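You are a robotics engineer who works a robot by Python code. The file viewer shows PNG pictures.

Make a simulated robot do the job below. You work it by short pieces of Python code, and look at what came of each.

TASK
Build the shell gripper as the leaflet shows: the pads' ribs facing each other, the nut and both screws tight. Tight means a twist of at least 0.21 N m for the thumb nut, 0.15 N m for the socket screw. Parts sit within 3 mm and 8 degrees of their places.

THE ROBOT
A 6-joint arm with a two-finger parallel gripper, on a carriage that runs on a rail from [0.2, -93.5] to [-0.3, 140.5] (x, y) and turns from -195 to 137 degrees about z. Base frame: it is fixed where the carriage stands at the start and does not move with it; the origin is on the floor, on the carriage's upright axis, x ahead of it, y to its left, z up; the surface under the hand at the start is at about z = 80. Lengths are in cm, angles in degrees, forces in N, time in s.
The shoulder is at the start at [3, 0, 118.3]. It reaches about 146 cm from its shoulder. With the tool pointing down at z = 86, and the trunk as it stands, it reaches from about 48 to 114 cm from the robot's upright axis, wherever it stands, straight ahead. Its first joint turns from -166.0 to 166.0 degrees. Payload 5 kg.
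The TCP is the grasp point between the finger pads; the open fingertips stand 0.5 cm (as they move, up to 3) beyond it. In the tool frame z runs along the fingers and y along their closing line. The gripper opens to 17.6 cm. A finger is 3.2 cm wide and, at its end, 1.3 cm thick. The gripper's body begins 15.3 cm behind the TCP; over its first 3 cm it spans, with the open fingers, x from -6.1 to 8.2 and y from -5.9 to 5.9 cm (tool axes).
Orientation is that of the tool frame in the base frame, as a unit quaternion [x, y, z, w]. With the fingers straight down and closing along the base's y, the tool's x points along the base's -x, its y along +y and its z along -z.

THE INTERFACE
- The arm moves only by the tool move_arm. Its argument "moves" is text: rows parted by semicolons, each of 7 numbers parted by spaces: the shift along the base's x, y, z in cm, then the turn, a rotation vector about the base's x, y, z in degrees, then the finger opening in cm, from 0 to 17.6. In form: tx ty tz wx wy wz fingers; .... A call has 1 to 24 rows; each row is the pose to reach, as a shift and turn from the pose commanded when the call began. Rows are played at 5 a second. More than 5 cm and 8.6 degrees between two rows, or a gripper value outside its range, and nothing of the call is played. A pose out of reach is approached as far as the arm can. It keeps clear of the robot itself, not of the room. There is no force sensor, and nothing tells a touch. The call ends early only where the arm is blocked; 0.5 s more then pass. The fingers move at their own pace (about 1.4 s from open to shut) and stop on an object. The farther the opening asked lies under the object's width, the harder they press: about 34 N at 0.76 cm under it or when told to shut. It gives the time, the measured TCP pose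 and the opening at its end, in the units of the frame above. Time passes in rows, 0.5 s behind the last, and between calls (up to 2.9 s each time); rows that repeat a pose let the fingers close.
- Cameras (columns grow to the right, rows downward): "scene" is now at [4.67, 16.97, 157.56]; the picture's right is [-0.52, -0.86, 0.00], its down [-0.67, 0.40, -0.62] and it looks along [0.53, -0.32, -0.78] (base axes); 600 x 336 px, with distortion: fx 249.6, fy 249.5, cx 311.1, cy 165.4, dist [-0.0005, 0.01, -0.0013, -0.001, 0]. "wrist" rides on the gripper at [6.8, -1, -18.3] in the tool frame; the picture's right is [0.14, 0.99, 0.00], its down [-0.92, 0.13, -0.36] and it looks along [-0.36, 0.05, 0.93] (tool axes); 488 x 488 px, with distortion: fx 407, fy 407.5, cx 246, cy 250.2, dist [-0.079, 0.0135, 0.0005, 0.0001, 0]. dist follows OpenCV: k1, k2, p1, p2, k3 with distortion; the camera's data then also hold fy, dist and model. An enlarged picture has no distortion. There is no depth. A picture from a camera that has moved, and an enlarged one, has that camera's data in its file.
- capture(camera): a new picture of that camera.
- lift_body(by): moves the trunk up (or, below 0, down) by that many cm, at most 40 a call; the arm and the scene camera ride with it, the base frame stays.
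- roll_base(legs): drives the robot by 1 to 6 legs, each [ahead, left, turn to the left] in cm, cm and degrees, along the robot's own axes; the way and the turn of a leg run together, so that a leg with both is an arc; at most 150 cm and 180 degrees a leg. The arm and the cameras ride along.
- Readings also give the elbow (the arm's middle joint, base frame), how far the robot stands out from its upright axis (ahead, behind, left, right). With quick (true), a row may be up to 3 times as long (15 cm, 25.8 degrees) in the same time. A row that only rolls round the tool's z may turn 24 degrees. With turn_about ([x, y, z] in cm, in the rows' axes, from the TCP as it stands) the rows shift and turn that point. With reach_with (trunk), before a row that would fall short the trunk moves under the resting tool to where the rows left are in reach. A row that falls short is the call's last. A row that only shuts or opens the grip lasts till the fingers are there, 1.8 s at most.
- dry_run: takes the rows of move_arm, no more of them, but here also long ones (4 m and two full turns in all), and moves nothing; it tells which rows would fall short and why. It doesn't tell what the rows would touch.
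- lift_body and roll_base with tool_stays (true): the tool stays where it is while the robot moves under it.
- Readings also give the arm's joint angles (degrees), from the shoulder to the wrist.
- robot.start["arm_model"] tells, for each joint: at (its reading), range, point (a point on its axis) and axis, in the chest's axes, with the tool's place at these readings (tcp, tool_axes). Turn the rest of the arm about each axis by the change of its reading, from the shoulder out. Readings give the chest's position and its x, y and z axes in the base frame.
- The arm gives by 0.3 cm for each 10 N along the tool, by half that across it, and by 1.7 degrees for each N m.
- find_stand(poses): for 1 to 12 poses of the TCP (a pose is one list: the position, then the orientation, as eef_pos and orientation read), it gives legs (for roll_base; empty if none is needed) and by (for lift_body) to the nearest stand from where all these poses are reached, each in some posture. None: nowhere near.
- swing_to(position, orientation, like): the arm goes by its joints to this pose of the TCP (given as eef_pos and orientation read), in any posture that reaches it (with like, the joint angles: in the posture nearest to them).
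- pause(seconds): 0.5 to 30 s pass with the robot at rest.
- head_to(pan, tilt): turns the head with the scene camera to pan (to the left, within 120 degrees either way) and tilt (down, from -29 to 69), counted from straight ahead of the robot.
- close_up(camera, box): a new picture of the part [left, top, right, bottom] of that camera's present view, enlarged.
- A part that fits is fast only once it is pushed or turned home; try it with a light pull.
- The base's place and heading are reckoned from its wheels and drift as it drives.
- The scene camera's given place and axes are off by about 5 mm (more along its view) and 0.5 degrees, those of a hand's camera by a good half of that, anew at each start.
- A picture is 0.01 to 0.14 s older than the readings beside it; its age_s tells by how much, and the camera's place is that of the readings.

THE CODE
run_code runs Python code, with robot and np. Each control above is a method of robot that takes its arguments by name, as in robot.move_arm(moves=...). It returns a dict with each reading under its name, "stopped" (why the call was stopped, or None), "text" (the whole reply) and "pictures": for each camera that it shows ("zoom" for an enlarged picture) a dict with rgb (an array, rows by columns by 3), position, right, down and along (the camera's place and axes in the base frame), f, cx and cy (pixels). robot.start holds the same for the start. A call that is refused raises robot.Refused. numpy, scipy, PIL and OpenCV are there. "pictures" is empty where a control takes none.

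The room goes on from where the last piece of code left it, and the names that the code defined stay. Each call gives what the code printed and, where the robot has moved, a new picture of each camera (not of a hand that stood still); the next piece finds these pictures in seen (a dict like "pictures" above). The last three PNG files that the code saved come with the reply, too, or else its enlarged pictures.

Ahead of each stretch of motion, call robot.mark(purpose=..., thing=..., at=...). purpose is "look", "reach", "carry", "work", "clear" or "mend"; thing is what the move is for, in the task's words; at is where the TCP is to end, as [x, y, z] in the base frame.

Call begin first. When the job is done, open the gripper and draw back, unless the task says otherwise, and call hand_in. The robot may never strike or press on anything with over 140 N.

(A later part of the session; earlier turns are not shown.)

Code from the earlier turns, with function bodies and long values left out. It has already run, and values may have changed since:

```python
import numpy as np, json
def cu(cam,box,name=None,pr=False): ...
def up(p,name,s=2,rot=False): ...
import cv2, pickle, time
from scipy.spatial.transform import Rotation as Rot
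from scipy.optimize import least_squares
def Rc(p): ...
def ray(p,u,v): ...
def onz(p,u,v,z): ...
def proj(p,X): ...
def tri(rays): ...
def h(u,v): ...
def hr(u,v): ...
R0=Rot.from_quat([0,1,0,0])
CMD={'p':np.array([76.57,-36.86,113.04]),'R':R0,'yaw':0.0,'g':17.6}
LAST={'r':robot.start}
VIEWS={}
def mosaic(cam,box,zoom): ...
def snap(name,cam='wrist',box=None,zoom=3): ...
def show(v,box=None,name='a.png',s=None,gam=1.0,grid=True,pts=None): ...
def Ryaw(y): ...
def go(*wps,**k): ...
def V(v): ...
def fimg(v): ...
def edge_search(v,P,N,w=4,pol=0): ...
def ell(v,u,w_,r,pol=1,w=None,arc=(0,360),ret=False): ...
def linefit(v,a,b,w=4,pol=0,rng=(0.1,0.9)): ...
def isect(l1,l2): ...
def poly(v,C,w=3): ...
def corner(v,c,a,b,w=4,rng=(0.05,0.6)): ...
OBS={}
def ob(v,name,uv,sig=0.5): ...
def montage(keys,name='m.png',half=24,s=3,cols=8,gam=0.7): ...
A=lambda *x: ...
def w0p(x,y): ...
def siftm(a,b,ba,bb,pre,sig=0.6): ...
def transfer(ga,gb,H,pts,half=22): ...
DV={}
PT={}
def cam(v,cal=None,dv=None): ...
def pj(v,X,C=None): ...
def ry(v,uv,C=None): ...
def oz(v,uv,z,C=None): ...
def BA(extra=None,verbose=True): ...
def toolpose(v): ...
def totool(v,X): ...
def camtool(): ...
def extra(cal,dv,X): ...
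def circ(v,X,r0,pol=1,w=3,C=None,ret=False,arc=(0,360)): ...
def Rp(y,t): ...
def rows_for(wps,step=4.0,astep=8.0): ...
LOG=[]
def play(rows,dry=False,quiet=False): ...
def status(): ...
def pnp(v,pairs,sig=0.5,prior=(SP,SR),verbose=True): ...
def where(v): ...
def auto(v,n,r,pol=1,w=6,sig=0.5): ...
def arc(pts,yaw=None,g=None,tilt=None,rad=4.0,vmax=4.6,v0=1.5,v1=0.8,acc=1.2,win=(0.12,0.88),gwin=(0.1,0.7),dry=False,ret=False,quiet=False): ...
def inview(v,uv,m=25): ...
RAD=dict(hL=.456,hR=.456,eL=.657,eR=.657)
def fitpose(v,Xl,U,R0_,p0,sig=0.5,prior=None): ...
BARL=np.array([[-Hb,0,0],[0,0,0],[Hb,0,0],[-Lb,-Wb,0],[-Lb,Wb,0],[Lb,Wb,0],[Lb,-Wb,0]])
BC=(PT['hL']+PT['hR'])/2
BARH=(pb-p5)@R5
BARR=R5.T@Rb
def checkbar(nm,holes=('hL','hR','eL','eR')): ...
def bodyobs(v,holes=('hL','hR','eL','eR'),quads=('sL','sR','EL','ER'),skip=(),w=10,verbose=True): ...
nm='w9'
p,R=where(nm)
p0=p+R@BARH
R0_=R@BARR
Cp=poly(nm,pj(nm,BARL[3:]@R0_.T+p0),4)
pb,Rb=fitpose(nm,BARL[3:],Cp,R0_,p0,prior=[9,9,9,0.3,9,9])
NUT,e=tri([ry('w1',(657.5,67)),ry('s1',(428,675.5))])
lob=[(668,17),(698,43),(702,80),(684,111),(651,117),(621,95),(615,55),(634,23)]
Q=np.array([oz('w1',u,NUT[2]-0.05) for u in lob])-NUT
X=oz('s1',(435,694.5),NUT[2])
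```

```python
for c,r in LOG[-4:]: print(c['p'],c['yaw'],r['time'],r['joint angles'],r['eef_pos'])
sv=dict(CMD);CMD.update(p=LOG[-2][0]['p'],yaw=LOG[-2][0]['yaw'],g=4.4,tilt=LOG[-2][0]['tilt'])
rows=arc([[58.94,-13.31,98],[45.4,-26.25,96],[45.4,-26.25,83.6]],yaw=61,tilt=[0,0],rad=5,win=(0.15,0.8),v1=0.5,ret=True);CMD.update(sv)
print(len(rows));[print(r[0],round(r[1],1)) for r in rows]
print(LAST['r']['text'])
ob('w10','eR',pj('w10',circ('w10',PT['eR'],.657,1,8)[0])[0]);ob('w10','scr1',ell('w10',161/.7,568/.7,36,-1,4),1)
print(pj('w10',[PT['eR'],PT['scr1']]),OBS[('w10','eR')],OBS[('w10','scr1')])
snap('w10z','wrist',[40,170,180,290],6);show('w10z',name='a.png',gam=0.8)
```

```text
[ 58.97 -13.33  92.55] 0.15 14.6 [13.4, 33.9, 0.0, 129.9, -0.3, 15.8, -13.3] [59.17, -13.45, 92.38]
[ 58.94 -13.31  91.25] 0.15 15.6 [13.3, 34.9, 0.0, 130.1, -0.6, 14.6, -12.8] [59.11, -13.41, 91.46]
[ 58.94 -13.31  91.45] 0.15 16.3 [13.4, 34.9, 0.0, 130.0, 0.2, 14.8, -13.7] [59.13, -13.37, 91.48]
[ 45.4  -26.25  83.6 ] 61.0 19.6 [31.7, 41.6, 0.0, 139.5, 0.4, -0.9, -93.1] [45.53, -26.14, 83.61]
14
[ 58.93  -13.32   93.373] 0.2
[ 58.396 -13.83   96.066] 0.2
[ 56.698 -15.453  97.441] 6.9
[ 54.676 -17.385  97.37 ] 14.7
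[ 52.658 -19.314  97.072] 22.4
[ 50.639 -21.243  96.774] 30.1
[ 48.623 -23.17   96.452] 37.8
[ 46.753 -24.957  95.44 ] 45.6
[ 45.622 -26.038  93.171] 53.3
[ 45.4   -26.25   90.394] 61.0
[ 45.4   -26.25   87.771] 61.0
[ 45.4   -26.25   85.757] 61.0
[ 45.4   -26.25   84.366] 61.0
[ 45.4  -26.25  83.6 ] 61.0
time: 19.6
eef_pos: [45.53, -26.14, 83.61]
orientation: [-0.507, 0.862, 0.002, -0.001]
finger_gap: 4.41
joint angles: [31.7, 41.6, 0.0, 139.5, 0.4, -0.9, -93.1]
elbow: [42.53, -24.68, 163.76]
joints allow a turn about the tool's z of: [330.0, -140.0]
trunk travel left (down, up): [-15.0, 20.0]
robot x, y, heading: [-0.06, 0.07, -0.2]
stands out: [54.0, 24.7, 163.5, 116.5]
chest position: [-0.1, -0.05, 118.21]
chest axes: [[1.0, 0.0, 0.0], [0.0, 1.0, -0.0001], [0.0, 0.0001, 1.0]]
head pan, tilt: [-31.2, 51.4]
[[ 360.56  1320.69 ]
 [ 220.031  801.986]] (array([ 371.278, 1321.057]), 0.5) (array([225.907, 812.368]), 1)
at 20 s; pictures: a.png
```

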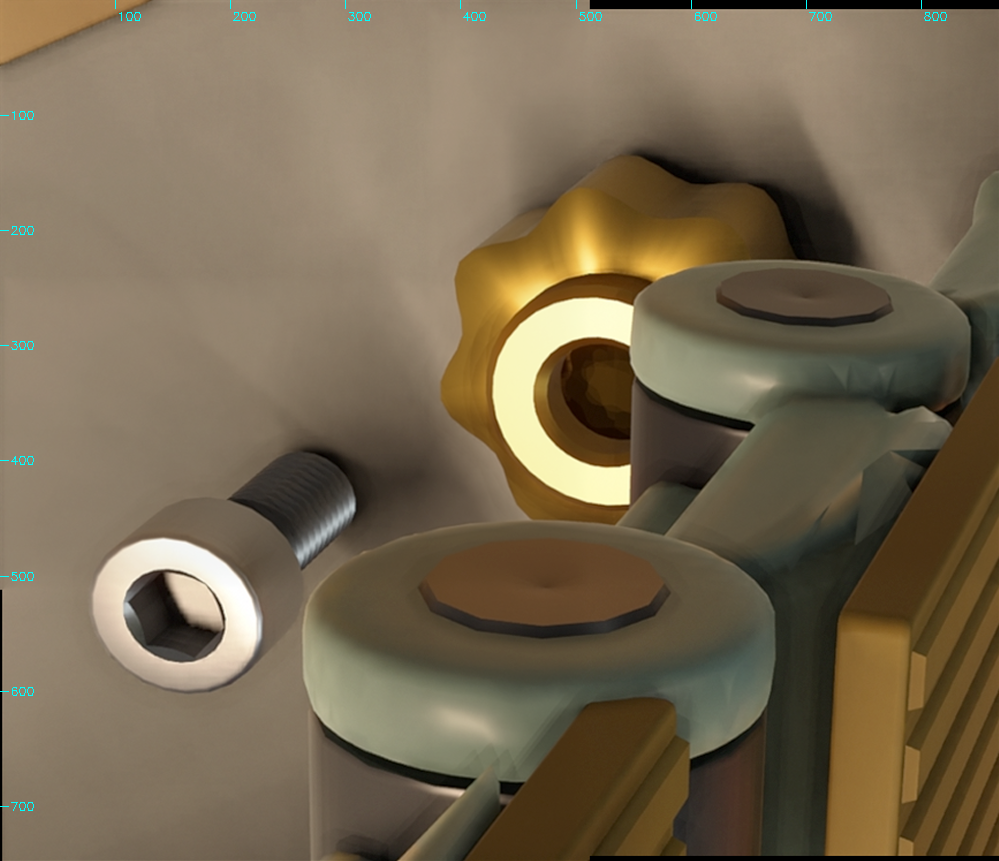

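```python
pnp('w10',[(PT[n],OBS[('w10',n)][0]) for n in('eR','scr1')],sig=2);DV['w10z']=DV['w10']
X=oz('w10z',(519,348),81.77);print(X,circ('w10z',X,0.76,-1,8,arc=(-120,70)))
NUT2=X
robot.mark(purpose='mend',thing='thumb nut',at=[50.4,-28.4,88])
go(dict(d=[0,0,1],n=1),dict(d=[0,0,8],step=2))
r=robot.lift_body(by=-15,tool_stays=True);LAST['r']=r;print(r['text']);status()
snap('s11','scene',[140,40,440,270],5);show('s11',s=0.8)
```

```text
pnp w10 [-0.069 -0.07  -0.1    0.021 -0.035  0.084] res [3.4 5.4]
[ 51.064 -29.056  81.77 ] (array([ 51.041, -29.036,  81.77 ]), np.float64(0.8183996592756907))
t 21.1 cmd [ 45.4  -26.25  92.6 ] yaw 61.00 g 4.40 tilt [0. 0.] | meas-cmd [ 0.19 -0.16 -0.01] rot [0.    0.    0.024] gap 4.41 j [31.8, 31.3, 0.0, 138.9, 0.2, 9.8, -92.9]
time: 23.9
eef_pos: [45.62, -26.33, 92.55]
orientation: [-0.508, 0.862, 0.001, 0.001]
finger_gap: 4.41
joint angles: [31.8, 16.4, 0.0, 133.6, 0.1, 30.1, -92.8]
elbow: [22.42, -12.0, 164.27]
trunk travel left (down, up): [0.0, 35.0]
robot x, y, heading: [-0.06, 0.07, -0.2]
stands out: [52.7, 24.7, 163.5, 116.5]
chest position: [-0.01, 0.12, 103.32]
chest axes: [[1.0, 0.0, 0.0001], [0.0, 1.0, 0.0], [-0.0001, 0.0, 1.0]]
head pan, tilt: [-31.2, 51.4]
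t 23.9 cmd [ 45.4  -26.25  92.6 ] yaw 61.00 g 4.40 tilt [0. 0.] | meas-cmd [ 0.22 -0.08 -0.05] rot [ 0.157 -0.041  0.024] gap 4.41 j [31.8, 16.4, 0.0, 133.6, 0.1, 30.1, -92.8]
at 24 s; pictures: scene, wrist, a.png
```

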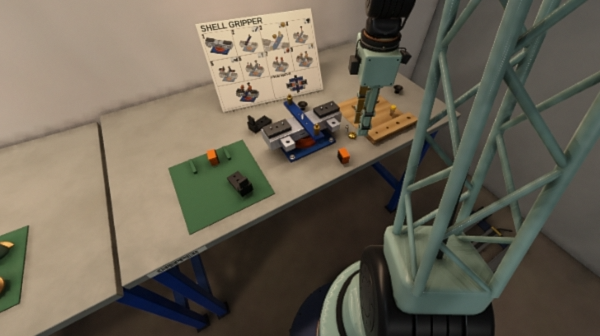

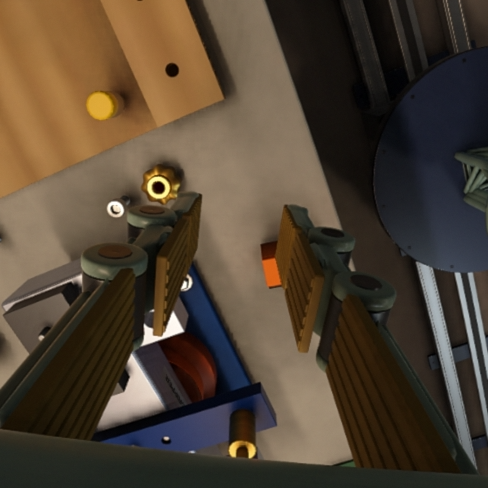

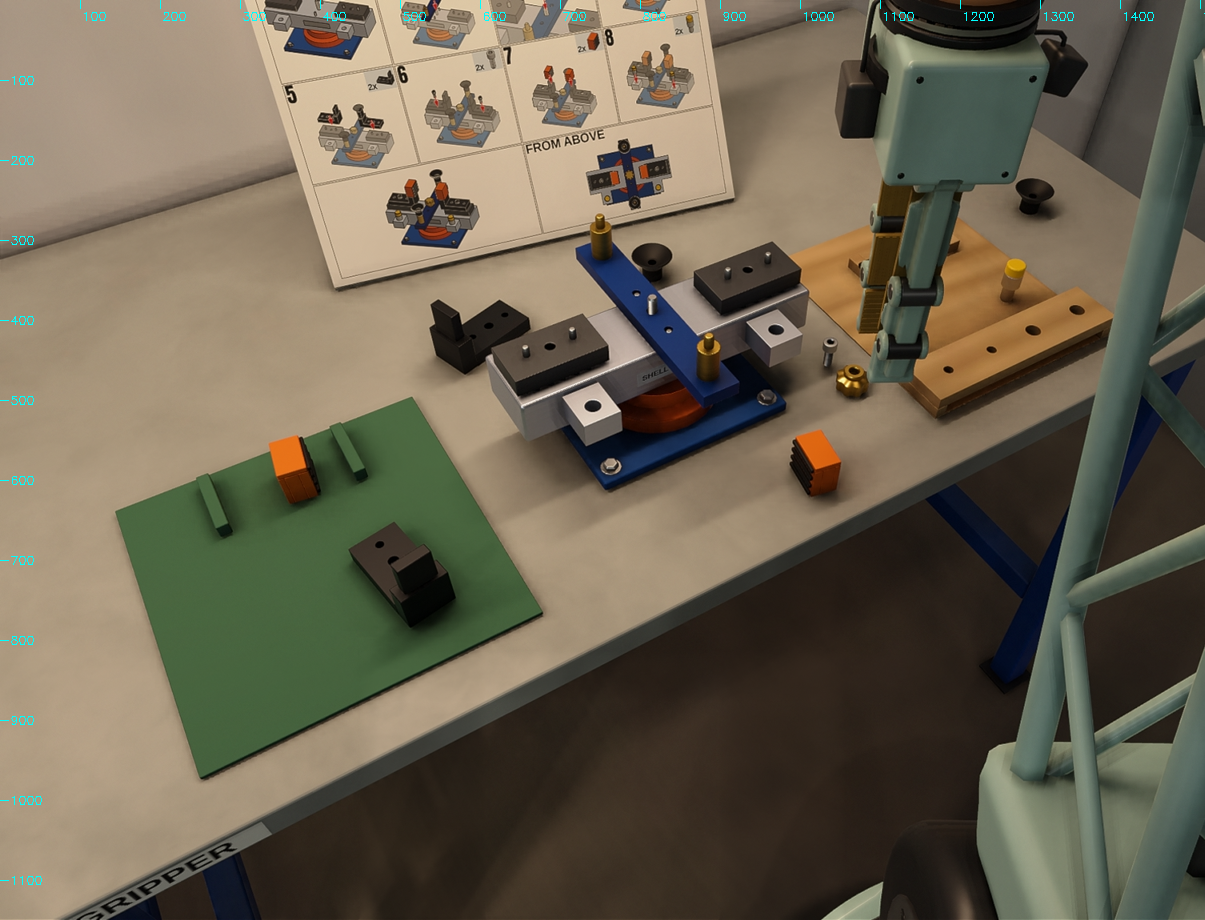

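```python
def sceneobs(v,holes=('hL','hR','eL','eR'),more=()):
    prs=[]
    for n in holes:
        X,r=circ(v,PT[n],RAD[n],1,5);prs.append((PT[n],pj(v,X)[0]))
    pnp(v,prs+list(more),prior=(0.12,0.05))
Cm=poly('s11',np.array([(542,613),(412,397),(116,511),(202,778)])/.8)
sceneobs('s11',more=[(PT['jA2'],ell('s11',380/.8,544/.8,5))])
snap('w11');show('w11',[200,200,800,800],'a.png',gam=0.8)
zt=79.77
for u in((100,904),(400,744),(700,590),(1000,435)): print('edge',oz('s11',A(*u)/.8,zt))
snap('s11b','scene',[0,120,300,336],2.5);show('s11b',name='b.png')
show('s11',[1030,430,1100,510],'c.png',s=8,gam=0.8)
```

```text
pnp s11 [ 0.01   0.043 -0.01  -0.009  0.001  0.006] res [0.1 0.1 0.2 0.1 0.1]
edge [38.656 37.391 79.77 ]
edge [39.22  17.934 79.77 ]
edge [39.458 -6.043 79.77 ]
edge [ 39.848 -36.542  79.77 ]
at 24 s; pictures: a.png, b.png, c.png
```

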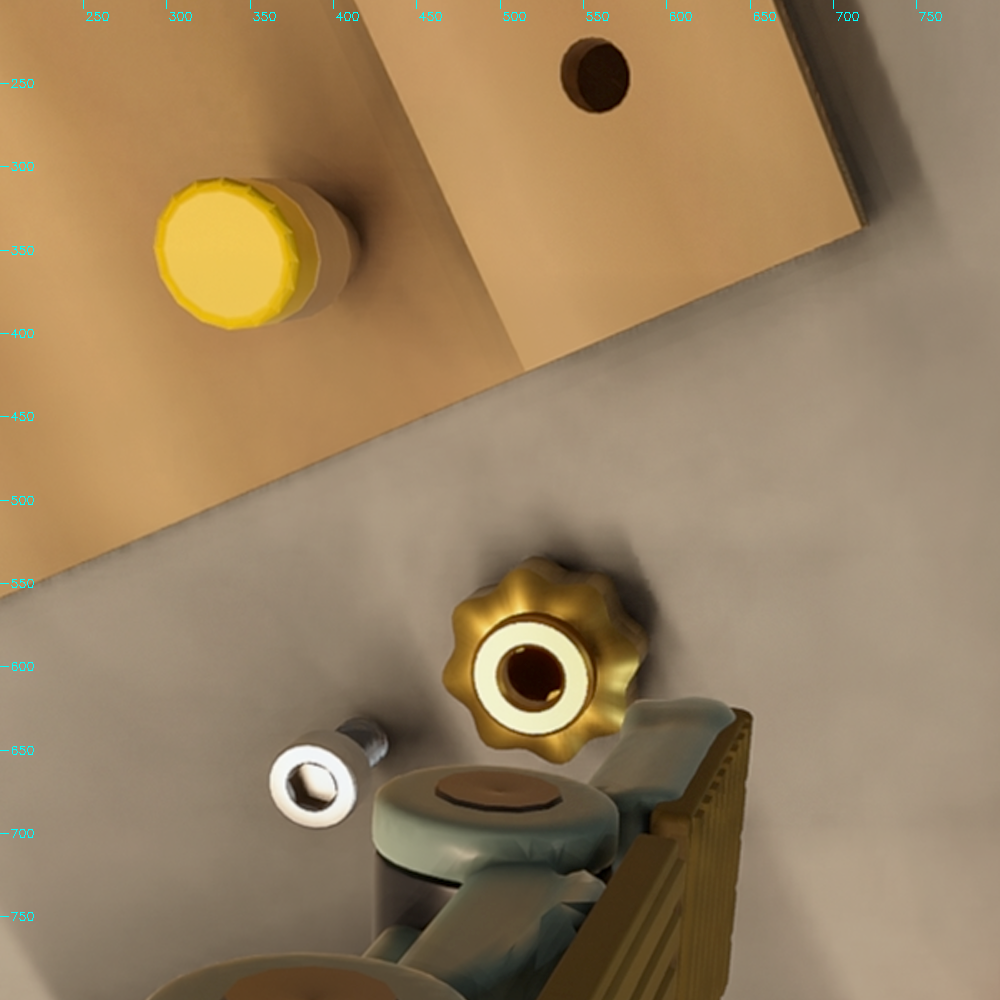

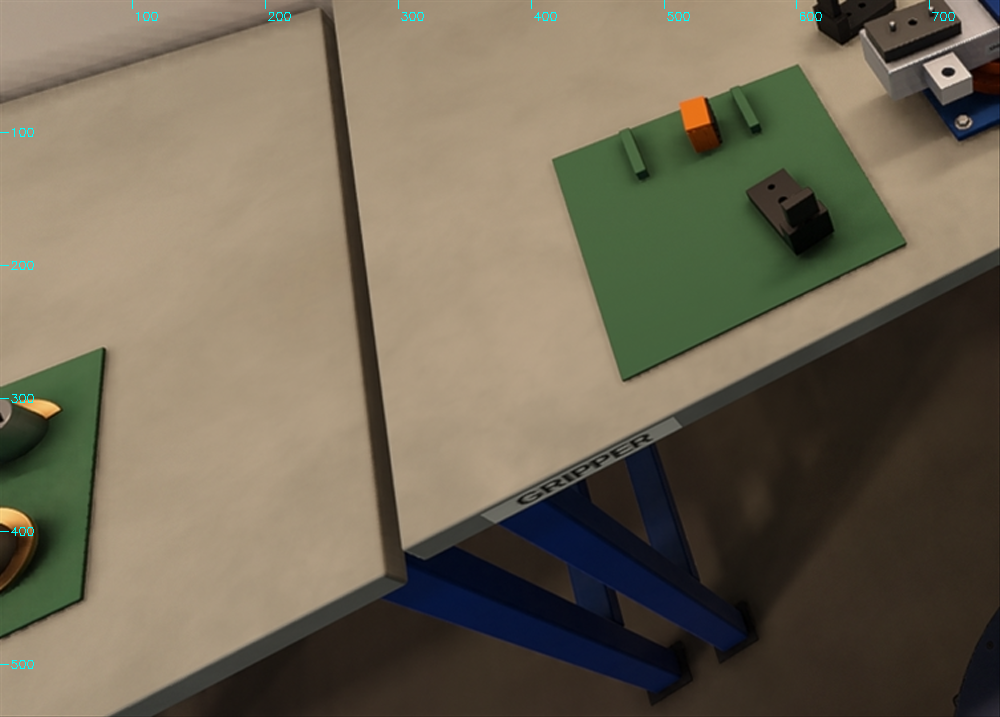

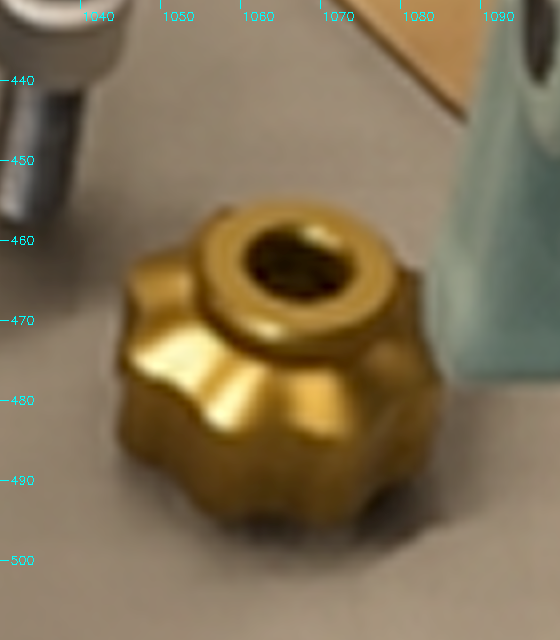

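```python
ob('w11','scr1',ell('w11',388,671,25,-1,4),0.7);ob('w10','scr1',pj('w10',oz('w10z',ell('w10z',154,534,70,-1,9),82.27))[0],0.7)
ob('w11','plug1',ell('w11',335,351,41,0,5),1)
cN=ell('w11',519,607,34,-1,4)
X,e=tri([ry('w11',cN),ry('s11',(1067.5,463))]);print(X,e)
print('scr1',tri([ry('w11',OBS[('w11','scr1')][0]),ry('s11',ell('s11',830/.8,342/.8,7,-1,3))]))
print(circ('w11',X,0.8,-1,4),circ('w11',X,0.47,1,3))
lob=[(513,546),(474,565),(465,606),(491,649),(536,659),(573,637),(583,597),(558,556)]
Q=np.array([oz('w11',u,X[2]-0.75) for u in lob])-X
print(np.hypot(Q[:,0],Q[:,1]),np.degrees(np.arctan2(Q[:,1],Q[:,0]))%45)
NUT2=X
for u in((403,549),(406,577),(108,715),(680,418),(330,5)): print(oz('s11b',A(*u)*VIEWS['s11b']['rgb'].shape[1]/1000,79.77))
print('block corner',tri([ry('w11',(718,336)),ry('s11',A(939,402)/.8)]),oz('w11',(515,423),81.6))
AM=robot.start['arm_model']
def fk(q):
    R=np.eye(3);t=np.zeros(3);pts=[]
    for i in range(7):
        if i==2: continue
        a=A(*AM['axis'][i]);p=A(*AM['point'][i]);pts.append(R@p+t);Ri=Rot.from_rotvec(a/np.linalg.norm(a)*np.radians(q[i]-AM['at'][i])).as_matrix()
        t=t+R@(p-Ri@p);R=R@Ri
    return R@A(*AM['tcp'])+t+A(-0.1,-0.06,103.25),R@np.array(AM['tool_axes']).T,np.array(pts)+A(-0.1,-0.06,103.25)
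def ik(p,R,q0):
    ix=[0,1,3,4,5,6]
    def res(x):
        q=np.zeros(7);q[ix]=x;pp,RR,_=fk(q);return np.r_[pp-p,Rot.from_matrix(RR@R.T).as_rotvec()*30]
    x=least_squares(res,np.array(q0,float)[ix]).x;q=np.zeros(7);q[ix]=x;return q
print(fk(LAST['r']['joint angles'])[0])
def Dv(a): return A(np.cos(np.radians(a)),np.sin(np.radians(a)),0)
def leanpose(N,Daz,beta,off):
    """hand leaning by beta with the wrist toward azimuth Daz; tool point off lies at N"""
    n=np.cross([0,0,1],Dv(Daz));t=(n*beta)[:2];R=Rp(Daz,t);return np.array(N)-R.apply(off),Daz,t
for N,Daz in(((44,38,81.2),135),((44,-2,81.2),120),((44,24,81.2),125)):
    q=[-40,25,0,130,0,25,-90]
    for b in(0,20,40,60,78,40,0,-20,-45):
        p,y,t=leanpose(N,Daz,b,A(-0.3,0,2.55));q=ik(p,Rp(y,t).as_matrix(),q);print(N,b,p,q.round(0),fk(q)[2][4].round(0))
```

```text
[ 51.005 -28.953  81.851] [0.007, 0.007]
scr1 (array([ 54.454, -28.771,  82.527]), [0.01, 0.01])
(array([ 51.002, -28.948,  81.851]), np.float64(0.8167303117242383)) (array([ 51.004, -28.949,  81.851]), np.float64(0.5060209436569324))
[1.341 1.448 1.482 1.548 1.511 1.483 1.464 1.419] [30.573 31.542 29.108 31.676 30.413 29.34  26.383 28.438]
[39.093 46.428 79.77 ]
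[37.035 46.459 79.77 ]
[37.987 63.317 79.77 ]
[38.423 27.075 79.77 ]
[105.178  46.838  79.77 ]
block corner (array([ 44.155, -32.819,  81.941]), [0.014, 0.014]) [ 49.246 -32.818  81.6  ]
[ 45.415 -26.395  92.501]
(44, 38, 81.2) 0 [44.212 37.788 83.75 ] [-43.  27.   0. 130.   0.  22. -92.] [ 44.  38. 117.]
(44, 38, 81.2) 20 [43.583 38.417 83.699] [-55.  30.   0. 130. -41.  31. -43.] [ 36.  46. 115.]
(44, 38, 81.2) 40 [43.003 38.997 83.346] [-65.  37.   0. 127. -55.  48. -21.] [ 28.  54. 109.]
(44, 38, 81.2) 60 [42.545 39.455 82.735] [-72.  46.   0. 123. -58.  65. -10.] [22. 60. 99.]
(44, 38, 81.2) 78 [42.28  39.72  82.024] [-75.  56.   0. 119. -59.  80.  -4.] [19. 63. 89.]
(44, 38, 81.2) 40 [43.003 38.997 83.346] [-65.  37.   0. 127. -55.  48. -21.] [ 28.  54. 109.]
(44, 38, 81.2) 0 [44.212 37.788 83.75 ] [-43.  27.   0. 130.   0.  22. -92.] [ 44.  38. 117.]
(44, 38, 81.2) -20 [44.816 37.184 83.494] [ -30.   30.    0.  129.   38.   32. -139.] [ 53.  29. 115.]
(44, 38, 81.2) -45 [45.425 36.575 82.791] [ -19.   40.    0.  124.   52.   54. -162.] [ 62.  20. 106.]
(44, -2, 81.2) 0 [44.15 -2.26 83.75] [   3.   21.    0.  147.   -0.   11. -123.] [ 44.  -2. 117.]
(44, -2, 81.2) 20 [43.705 -1.489 83.699] [-14.  22.   0. 154. -97.  19. -10.] [ 38.   8. 115.]
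(44, -2, 81.2) 40 [43.295 -0.78  83.346] [ -31.   32.    0.  158. -101.   41.   15.] [ 33.  18. 109.]
(44, -2, 81.2) 60 [42.971 -0.217 82.735] [-44.  47.   0. 157. -91.  57.  28.] [29. 25. 99.]
(44, -2, 81.2) 78 [42.784  0.106 82.024] [-50.  61.   0. 152. -80.  69.  34.] [26. 28. 89.]
(44, -2, 81.2) 40 [43.295 -0.78  83.346] [ -31.   32.    0.  158. -101.   41.   15.] [ 33.  18. 109.]
(44, -2, 81.2) 0 [44.15 -2.26 83.75] [   3.   21.    0.  147.   -0.   11. -123.] [ 44.  -2. 117.]
(44, -2, 81.2) -20 [44.577 -2.999 83.494] [  15.   27.    0.  139.   27.   32. -161.] [ 50. -13. 115.]
(44, -2, 81.2) -45 [45.008 -3.745 82.791] [  24.   39.    0.  128.   30.   56. -171.] [ 57. -24. 106.]
(44, 24, 81.2) 0 [44.172 23.754 83.75 ] [-30.  24.   0. 140.   0.  16. -95.] [ 44.  24. 117.]
(44, 24, 81.2) 20 [43.661 24.483 83.699] [-45.  26.   0. 140. -50.  26. -32.] [ 37.  34. 115.]
(44, 24, 81.2) 40 [43.192 25.154 83.346] [-57.  34.   0. 138. -60.  44. -11.] [ 31.  43. 109.]
(44, 24, 81.2) 60 [42.819 25.686 82.735] [-65.  45.   0. 134. -60.  61.  -2.] [26. 49. 99.]
(44, 24, 81.2) 78 [42.605 25.992 82.024] [-68.  56.   0. 129. -58.  75.   4.] [24. 53. 89.]
(44, 24, 81.2) 40 [43.192 25.154 83.346] [-57.  34.   0. 138. -60.  44. -11.] [ 31.  43. 109.]
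(44, 24, 81.2) 0 [44.172 23.754 83.75 ] [-30.  24.   0. 140.   0.  16. -95.] [ 44.  24. 117.]
(44, 24, 81.2) -20 [44.662 23.055 83.494] [ -16.   27.    0.  138.   42.   29. -149.] [ 51.  14. 115.]
(44, 24, 81.2) -45 [45.156 22.349 82.791] [  -3.   38.    0.  132.   51.   51. -169.] [ 59.   3. 106.]
at 24 s; pictures: none, as the robot has not moved
```

```python
k=1/1.6667
print('table',tri([(PT['bc2'],A(0,0,1)),ry('s3',A(187,625)*k+[0,400])]))
arc([[50.7,-29.0,90.5],[50.7,-29.0,86.6]],yaw=7.2,g=3.9,rad=2,win=(0,0.75),v0=1,v1=0.4,acc=0.6)
snap('w12');p,R=where('w12')
X,r=circ('w12',NUT2,0.817,-1,12);print(X,r,'tool',totool('w12',X))
show('w12',[200,200,1300,1300],'a.png',gam=0.8,pts=pj('w12',[X,PT['scr1'],PT['eR']]),s=0.8)
```

```text
table (array([60.193, 41.534, 79.814]), [0.032, 0.032])
t 26.1 cmd [ 50.7 -29.   86.6] yaw 7.20 g 3.90 tilt [0. 0.] | meas-cmd [ 0.14 -0.06 -0.16] rot [ 0.122 -0.107 -0.09 ] gap 3.92 j [31.3, 25.1, 0.0, 129.5, 0.2, 25.4, -38.6]
tool [ 50.827 -28.999  86.281] -cmd [ 0.127  0.001 -0.319] rot-cmd [-0.048 -0.191 -0.048]
[ 50.981 -29.021  81.851] 0.8136050322120786 tool [-0.135 -0.035  4.431]
at 26 s; pictures: scene, wrist, a.png
```

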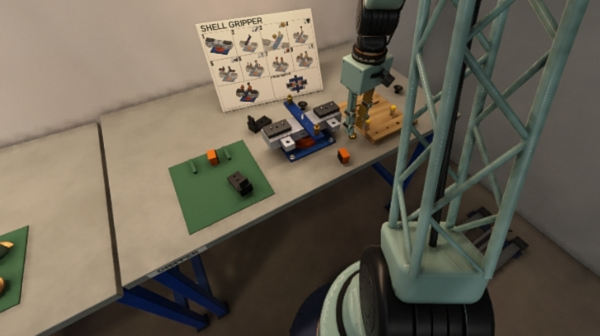

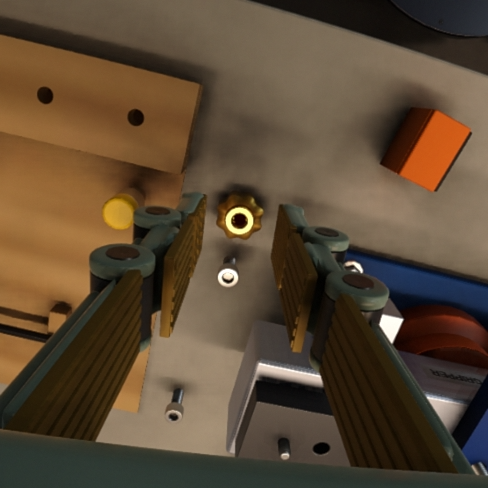

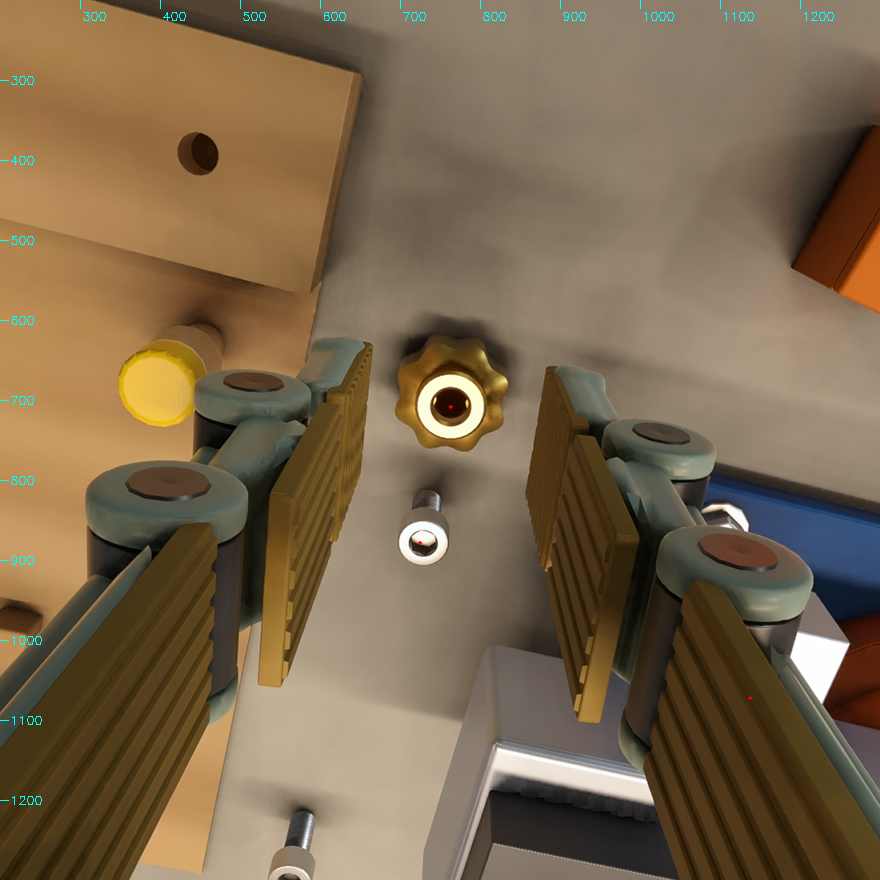

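```python
def disc(v,c,a=42,b=14):
    im=V(v)['rgb'].astype(np.float32);th=np.linspace(0,2*np.pi,72,endpoint=False);c=np.array(c,float);ang=np.radians(8)
    Rr=np.array([[np.cos(ang),-np.sin(ang)],[np.sin(ang),np.cos(ang)]])
    for it in range(3):
        P=c+np.c_[a*np.cos(th),b*np.sin(th)]@Rr.T;N=np.c_[b*np.cos(th),a*np.sin(th)]@Rr.T;N/=np.linalg.norm(N,axis=1)[:,None]
        E,s=edge_search(v,P,N,5 if it==0 else 2.5,1);m=s>0.2*np.percentile(s,80)
        (cx,cy),(w1_,w2_),an=cv2.fitEllipse(E[m].astype(np.float32));c=A(cx,cy);a,b=max(w1_,w2_)/2,min(w1_,w2_)/2
    return c
CT=camtool()
for v,cl,cr in(('w1',A(334,501)/.75,A(822,563)/.75),('w3',A(358,504)/.75,A(797,560)/.75),('w10',A(349,473)/.7,A(731,521)/.7),('w12',A(252,381)/.8+200,A(661,433)/.8+200),('w5',A(407,511)/.75,A(749,554)/.75)):
    out=[]
    for c in(cl,cr):
        o,d=ry(v,disc(v,c,37,12),CT);out.append(o+d*(1.9-o[0])/d[0])
    print(v,VIEWS[v]['gap'],out[0],out[1],(out[1][1]-out[0][1]-VIEWS[v]['gap']).round(3),((out[0]+out[1])/2).round(3))
```

```text
w1 6.04 [ 1.9   -4.689 -2.158] [ 1.9    4.603 -2.134] 3.252 [ 1.9   -0.043 -2.146]
w3 5.04 [ 1.9   -4.22  -2.132] [ 1.9    4.116 -2.116] 3.297 [ 1.9   -0.052 -2.124]
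w10 4.41 [ 1.9   -3.869 -2.203] [ 1.9    3.86  -2.165] 3.319 [ 1.9   -0.005 -2.184]
w12 3.92 [ 1.9   -3.673 -2.164] [ 1.9    3.532 -2.202] 3.284 [ 1.9   -0.07  -2.183]
w5 3.18 [ 1.9   -3.275 -2.174] [ 1.9    3.199 -2.14 ] 3.294 [ 1.9   -0.038 -2.157]
at 26 s; pictures: none, as the robot has not moved
```

```python
go(dict(d=[-0.17,-0.03,-0.9]),dict(d=[0,0,-2.1],step=0.7),dict(d=[0,0,-0.45]))
snap('w13',box=[80,0,408,328]);p,R=where('w13')
X,r=circ('w13',NUT2,0.817,-1,12);print(X,r,'tool',totool('w13',X), 'dz from size',(0.8167/r-1)*np.linalg.norm(X-cam('w13')[0]))
show('w13',None,'a.png',gam=0.8,s=0.8)
```

```text
t 27.4 cmd [ 50.53 -29.03  83.15] yaw 7.20 g 3.90 tilt [0. 0.] | meas-cmd [ 0.14 -0.04 -0.19] rot [ 0.007 -0.114 -0.09 ] gap 3.92 j [31.5, 28.1, 0.0, 130.8, 0.1, 21.1, -38.7]
tool [ 50.555 -29.029  82.996] -cmd [ 0.025  0.001 -0.154] rot-cmd [-0.04  -0.15  -0.074]
[ 50.966 -28.974  81.851] 0.8181525237709174 tool [-0.412  0.005  1.147] dz from size -0.03724227206468935
at 27 s; pictures: scene, wrist, a.png
```

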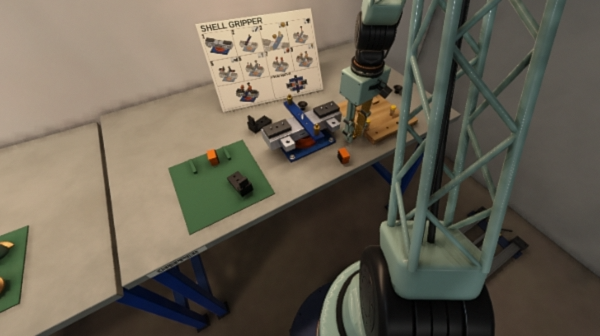

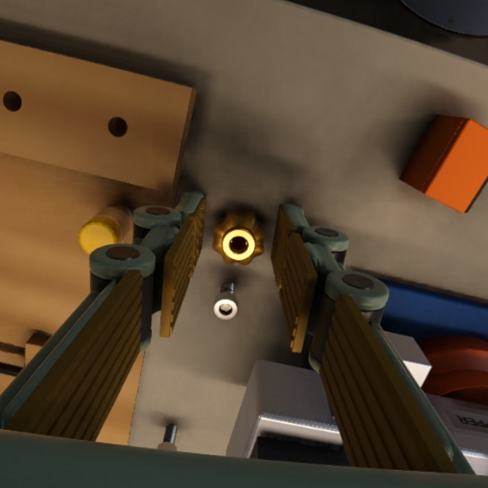

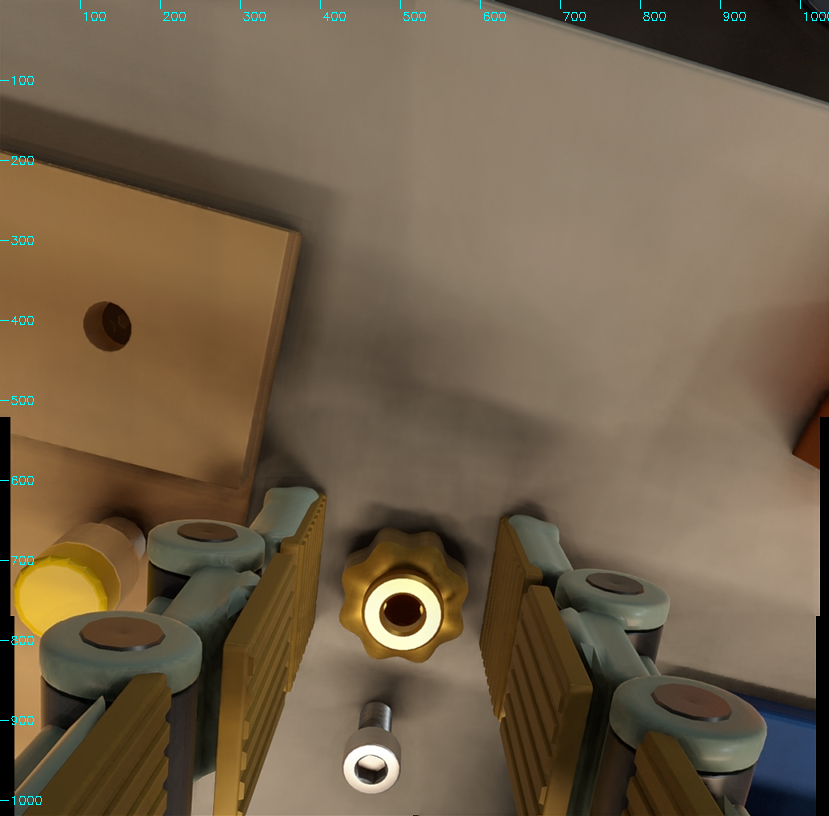

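```python
def arc(pts,yaw=None,g=None,tilt=None,rad=4.0,vmax=4.4,v0=1.2,v1=0.4,acc=1.0,win=(0.12,0.88),twin=None,gwin=(0.1,0.7),dry=False,ret=False,quiet=False,amax=8.3):
    P=[CMD['p'].copy()]+[np.array(p,float) for p in pts];Q=[P[0]];twin=twin or win
    for i in range(1,len(P)-1):
        a,b=P[i-1]-P[i],P[i+1]-P[i];la,lb=np.linalg.norm(a),np.linalg.norm(b)
        ra=min(rad,la*(0.75 if i==1 else .5));rb=min(rad,lb*(0.75 if i==len(P)-2 else .5))
        for t in np.linspace(0,1,12): Q.append((1-t)**2*(P[i]+a/la*ra)+2*t*(1-t)*P[i]+t*t*(P[i]+b/lb*rb))
    Q.append(P[-1]);Q=np.array(Q);S=np.r_[0,np.cumsum(np.linalg.norm(np.diff(Q,axis=0),axis=1))];L=S[-1]
    y0,g0,t0=CMD['yaw'],CMD['g'],CMD['tilt'].copy();y1=y0 if yaw is None else yaw;g1=g0 if g is None else g;t1=t0 if tilt is None else np.array(tilt,float)
    F=lambda s,w:np.clip((s/L-w[0])/(w[1]-w[0]),0,1)
    ss=np.linspace(0,L,3000);ds=ss[1]
    rate=np.hypot(np.gradient(F(ss,win),ds)*(y1-y0),np.gradient(F(ss,twin),ds)*np.linalg.norm(t1-t0))
    vv=np.minimum(vmax,amax/np.maximum(rate,1e-6));vv[0]=min(vv[0],v0);vv[-1]=min(vv[-1],v1)
    for i in range(1,len(vv)): vv[i]=min(vv[i],np.sqrt(vv[i-1]**2+2*acc*ds))
    for i in range(len(vv)-2,-1,-1): vv[i]=min(vv[i],np.sqrt(vv[i+1]**2+2*acc*0.55*ds))
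    T=np.r_[0,np.cumsum(ds/vv[1:])];n=int(np.ceil(T[-1]))
    sk=np.interp(np.arange(1,n+1)/n*T[-1],T,ss)
    rows=[(np.array([np.interp(s_,S,Q[:,j]) for j in range(3)]),y0+(y1-y0)*F(s_,win),g0+(g1-g0)*F(s_,gwin),t0+(t1-t0)*F(s_,twin)) for s_ in sk]
    if ret: return rows
    return play(rows,dry,quiet)
def check(rows,every=2):
    q=A(*LAST['r']['joint angles']);Rl=CMD['R'];pl=CMD['p'];mx=[0,0];Q=[]
    for i,(p,y,g,t) in enumerate(rows):
        R=Rp(y,t);mx=np.maximum(mx,[np.linalg.norm(p-pl),np.degrees((R*Rl.inv()).magnitude())]);pl,Rl=p,R
        q=ik(p,R.as_matrix(),q);Q.append(q)
        if every and (i%every==0 or i==len(rows)-1): print(i,p.round(1),round(y),t.round(0),q.round(0))
    Q=np.array(Q);print(len(rows),'max step',mx,'jmin',Q.min(0).round(0),'jmax',Q.max(0).round(0))
go(dict(g=1.8))
robot.mark(purpose='mend',thing='thumb nut',at=[42.8,38.8,82.1])
OFF=A(-0.41,0,2.57);DAZ=133
NF=A(44.5,37,81.2)
pe,y,t=leanpose(NF+[0,0,1.8],DAZ,76,OFF)
rows=arc([[50.53,-29.03,99],[54,0,100],[50,27,95],pe+[0,0,5],pe],yaw=y,tilt=t,rad=7,win=(0.1,0.62),twin=(0.6,0.95),ret=True)
check(rows)
```

```text
t 28.6 cmd [ 50.53 -29.03  83.15] yaw 7.20 g 1.80 tilt [0. 0.] | meas-cmd [ 0.1   0.03 -0.14] rot [ 0.    0.   -0.09] gap 2.7 j [31.4, 28.2, 0.0, 130.8, 0.0, 21.0, -38.6]
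0 [ 50.5 -29.   84.8] 7 [0. 0.] [ 31.  26.   0. 130.   0.  24. -39.]
2 [ 50.5 -29.   90.8] 7 [0. 0.] [ 31.  21.   0. 128.   0.  31. -39.]
4 [ 50.7 -27.8  96.6] 20 [0. 0.] [ 30.  17.   0. 126.   0.  38. -50.]
6 [ 51.3 -22.7  99.2] 37 [0. 0.] [ 25.  13.   0. 126.   0.  40. -62.]
8 [ 52.  -16.8  99.4] 53 [0. 0.] [ 19.  12.   0. 128.   0.  40. -72.]
10 [ 52.7 -10.8  99.6] 69 [0. 0.] [ 12.  11.   0. 129.   0.  40. -81.]
12 [53.4 -4.9 99.8] 85 [0. 0.] [  5.  11.   0. 129.   0.  40. -91.]
14 [53.5  1.1 99.5] 102 [0. 0.] [  -1.   11.    0.  129.    0.   40. -100.]
16 [53.   7.  98.7] 118 [0. 0.] [  -8.   12.    0.  130.    0.   39. -110.]
18 [52.2 11.9 97.8] 132 [-2. -2.] [ -15.   12.    0.  131.   -5.   36. -112.]
20 [51.4 17.5 96.8] 133 [-13. -12.] [-31.  13.   0. 134. -32.  33. -75.]
22 [50.2 24.  95.4] 133 [-25. -23.] [-47.  19.   0. 134. -53.  44. -41.]
24 [48.1 29.9 93.4] 133 [-37. -34.] [-60.  30.   0. 131. -59.  58. -22.]
26 [45.1 35.1 90.7] 133 [-48. -45.] [-70.  41.   0. 126. -59.  72. -12.]
28 [43.2 38.3 87.4] 133 [-56. -52.] [-74.  50.   0. 121. -58.  81.  -8.]
30 [42.9 38.8 84.7] 133 [-56. -52.] [-74.  53.   0. 120. -58.  80.  -6.]
31 [42.9 38.8 84. ] 133 [-56. -52.] [-74.  54.   0. 120. -58.  80.  -6.]
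32 max step [3.345 8.152] jmin [ -74.   11.    0.  120.  -60.   24. -114.] jmax [ 31.  54.   0. 134.   0.  81.  -6.]
at 29 s; pictures: scene, wrist
```

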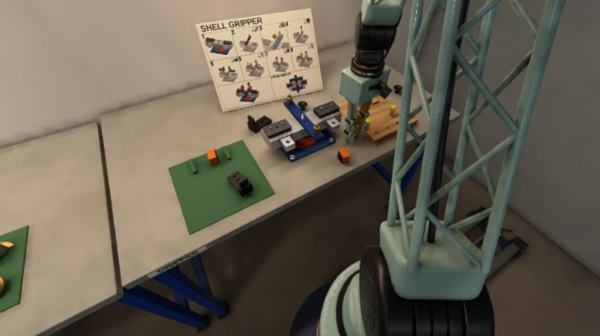

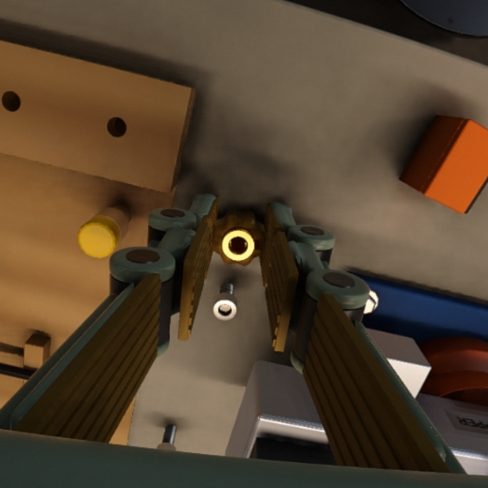

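```python
play(rows[:16],quiet=True) if False else None
r=play(rows)
snap('w14',box=[80,80,408,408]);p,R=where('w14');print('nut centre',p+R@OFF)
show('w14',None,'a.png',gam=0.8,s=0.7)
```

```text
t 34.0 cmd [42.867 38.751 84.02 ] yaw 133.00 g 1.80 tilt [-55.583 -51.832] | meas-cmd [  8.633 -20.411  12.61 ] rot [41.813 38.868  0.002] gap 2.7 j [-32.5, 13.8, 0.0, 133.9, -35.0, 33.8, -70.8]
tool [51.468 18.286 96.43 ] -cmd [  8.601 -20.465  12.41 ] rot-cmd [41.803 38.944 -0.101]
nut centre [51.769 17.961 93.865]
at 34 s; pictures: scene, wrist, a.png
```

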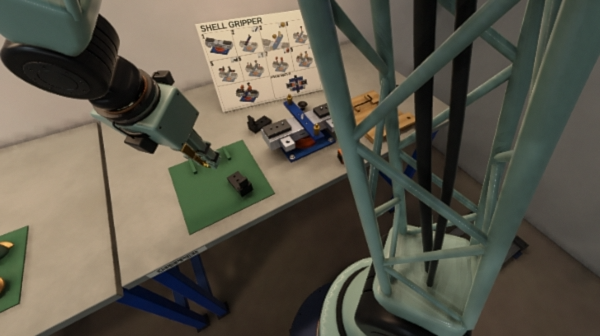

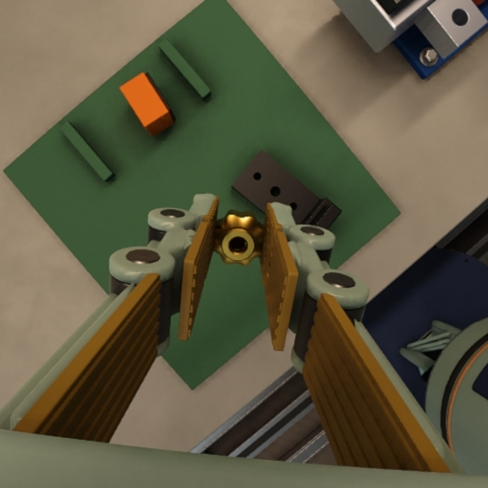

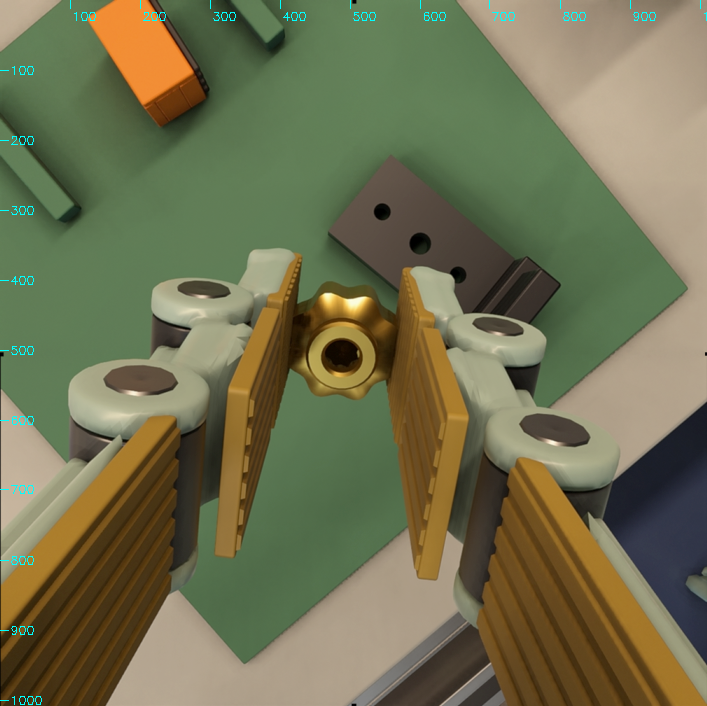

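```python
print(LAST['r']['text']); print({k:v for k,v in LAST['r'].items() if k not in('text','pictures')})
print(LOG[-2][1])
for i in range(18,24): print(i,rows[i])
```

```text
time: 34.0
eef_pos: [51.5, 18.34, 96.63]
orientation: [0.905, -0.394, 0.151, 0.065]
finger_gap: 2.7
joint angles: [-32.5, 13.8, 0.0, 133.9, -35.0, 33.8, -70.8]
elbow: [19.7, 10.92, 165.59]
out of reach, approached as far as the arm can: row 6 (row 6: the arm would meet the robot's body; short by 2.6 cm and 6.0 degrees)
joints allow a turn about the tool's z of: [240.0, -100.0]
trunk travel left (down, up): [0.0, 35.0]
robot x, y, heading: [-0.06, 0.06, -0.2]
stands out: [55.1, 24.7, 163.5, 116.5]
chest position: [0.0, 0.12, 103.33]
chest axes: [[1.0, -0.0002, 0.0], [0.0002, 1.0, -0.0001], [0.0, 0.0001, 1.0]]
head pan, tilt: [-31.2, 51.4]
{'stopped': None, 'time': 34.0, 'eef_pos': [51.5, 18.34, 96.63], 'orientation': [0.905, -0.394, 0.151, 0.065], 'finger_gap': 2.7, 'joint angles': [-32.5, 13.8, 0.0, 133.9, -35.0, 33.8, -70.8], 'elbow': [19.7, 10.92, 165.59], 'out of reach, approached as far as the arm can': "row 6 (row 6: the arm would meet the robot's body; short by 2.6 cm and 6.0 degrees)", "joints allow a turn about the tool's z of": [240.0, -100.0], 'trunk travel left (down, up)': [0.0, 35.0], 'robot x, y, heading': [-0.06, 0.06, -0.2], 'stands out': [55.1, 24.7, 163.5, 116.5], 'chest position': [0.0, 0.12, 103.33], 'chest axes': [[1.0, -0.0002, 0.0], [0.0002, 1.0, -0.0001], [0.0, 0.0001, 1.0]], 'head pan, tilt': [-31.2, 51.4]}
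{'stopped': None, 'time': 32.3, 'eef_pos': [53.14, 3.95, 99.23], 'orientation': [0.818, -0.576, 0.003, 0.003], 'finger_gap': 2.7, 'joint angles': [-4.8, 11.4, 0.0, 129.6, -0.7, 39.1, -104.4], 'elbow': [20.27, 1.34, 166.05], "joints allow a turn about the tool's z of": [270.0, -60.0], 'trunk travel left (down, up)': [0.0, 35.0], 'robot x, y, heading': [-0.06, 0.07, -0.2], 'stands out': [60.1, 24.7, 163.5, 116.5], 'chest position': [0.0, 0.1, 103.32], 'chest axes': [[1.0, -0.0001, 0.0], [0.0001, 1.0, 0.0002], [0.0, -0.0002, 1.0]], 'head pan, tilt': [-31.2, 51.4]}
18 (array([52.242, 11.867, 97.802]), np.float64(131.70133128715014), np.float64(1.8000000000000003), array([-2.324, -2.167]))
19 (array([51.875, 14.344, 97.344]), np.float64(133.0), np.float64(1.8000000000000003), array([-6.873, -6.409]))
20 (array([51.402, 17.536, 96.753]), np.float64(133.0), np.float64(1.8000000000000003), array([-12.736, -11.877]))
21 (array([50.911, 20.78 , 96.145]), np.float64(133.0), np.float64(1.8000000000000003), array([-18.698, -17.436]))
22 (array([50.243, 23.964, 95.416]), np.float64(133.0), np.float64(1.8000000000000003), array([-24.66 , -22.996]))
23 (array([49.289, 27.024, 94.496]), np.float64(133.0), np.float64(1.8000000000000003), array([-30.622, -28.555]))
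at 34 s; pictures: none, as the robot has not moved
```

```python
def resync(p=None,R=None,yaw_hint=None):
    r=LAST['r'];p=np.array(r['eef_pos']) if p is None else p;R=Rot.from_quat(r['orientation']) if R is None else R
    z=R.apply([0,0,1]);ax=np.cross([0,0,-1],z);s=np.linalg.norm(ax);t=ax/max(s,1e-12)*np.degrees(np.arctan2(s,-z[2]))
    y=(Rot.from_rotvec(np.radians(t)).inv()*R*R0.inv()).as_rotvec(degrees=True)[2];h_=CMD['yaw'] if yaw_hint is None else yaw_hint
    y+=360*np.round((h_-y)/360);CMD.update(p=np.array(p,float),yaw=y,tilt=t[:2],R=Rp(y,t[:2]))
def rowtxt(ch,base): return ';'.join('%.3f %.3f %.3f %.4f %.4f %.4f %.3f'%(*(p-base['p']),*(Rp(y,t)*base['R'].inv()).as_rotvec(degrees=True),min(max(g,0),17.6)) for p,y,g,t in ch)
def play(rows,dry=False,quiet=False,test=True):
    r=None
    if test:
        sub=rows if len(rows)<=24 else [rows[int(i)] for i in np.round(np.linspace(0,len(rows)-1,24))]
        tx=robot.dry_run(moves=rowtxt(sub,CMD))['text']
        if dry or 'every row is in reach' not in tx:
            print('DRY:',tx)
            if dry: return
            raise RuntimeError('not in reach')
    while rows:
        n=len(rows) if len(rows)<=24 else int(np.ceil(len(rows)/np.ceil(len(rows)/24)))
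        ch,rows=rows[:n],rows[n:]
        r=robot.move_arm(moves=rowtxt(ch,CMD)); LAST['r']=r
        p,y,g,t=ch[-1];CMD.update(p=p.copy(),yaw=y,g=g,tilt=t.copy(),R=Rp(y,t))
        LOG.append((dict(CMD),{k:v for k,v in r.items() if k not in('text','pictures')}))
        if r['stopped'] or 'out of reach' in r['text']: print('STOPPED',r['text']); raise RuntimeError('stopped')
    if not quiet: status()
    return r
print(robot.dry_run(moves='0 0 0 0 0 0 1.8')['text'])
r=robot.roll_base(legs=[[0,0,46]],tool_stays=True);LAST['r']=r;print(r['text'])
resync();status()
```

```text
every row is in reach
time: 40.9
eef_pos: [51.46, 18.38, 96.5]
orientation: [0.905, -0.39, 0.154, 0.066]
finger_gap: 2.7
joint angles: [16.1, 13.5, 0.0, 134.5, -36.5, 32.7, -72.1]
elbow: [18.77, 11.99, 165.73]
trunk travel left (down, up): [-0.1, 34.9]
robot x, y, heading: [-0.02, -0.14, 46.1]
stands out: [127.1, 93.3, 123.1, 90.5]
chest position: [0.0, 0.12, 103.32]
chest axes: [[0.6923, 0.7216, 0.0], [-0.7216, 0.6923, 0.0], [0.0, 0.0, 1.0]]
head pan, tilt: [-31.2, 51.4]
t 40.9 cmd [51.46 18.38 96.5 ] yaw 133.37 g 1.80 tilt [-14.001 -13.281] | meas-cmd [0. 0. 0.] rot [ 0. -0. -0.] gap 2.7 j [16.1, 13.5, 0.0, 134.5, -36.5, 32.7, -72.1]
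at 41 s; pictures: scene, wrist
```

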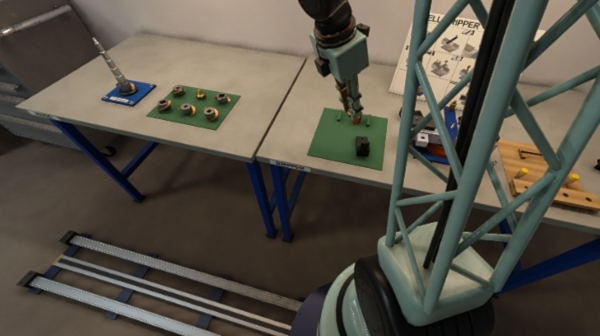

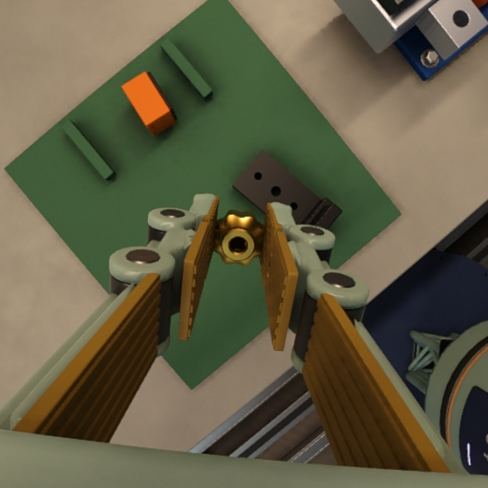

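```python
r=arc([[48.5,29,94],pe+[0,0,5],pe+[0,0,0.3]],yaw=y,tilt=t,rad=7,win=(0,0.85))
snap('w15',box=[80,80,408,408]);p,R=where('w15');print('nut centre',p+R@OFF)
show('w15',None,'a.png',gam=0.8,s=0.7)
uv=proj(robot.capture(camera='scene')['pictures']['scene'],[NF])[0];print(uv)
snap('s15','scene',[uv[0]-120,uv[1]-70,uv[0]+30,uv[1]+30],4);show('s15',name='b.png',gam=0.8)
```

```text
t 43.7 cmd [42.867 38.751 84.32 ] yaw 133.00 g 1.80 tilt [-55.583 -51.832] | meas-cmd [-0.117 -0.041  0.06 ] rot [ 0.059 -0.115 -0.045] gap 2.7 j [-26.6, 53.0, 0.0, 122.1, -59.2, 78.6, -4.2]
tool [42.743 38.792 84.434] -cmd [-0.124  0.041  0.114] rot-cmd [ 0.103 -0.083 -0.114]
nut centre [44.374 37.04  83.414]
[289.453 146.177]
at 44 s; pictures: scene, wrist, a.png, b.png
```

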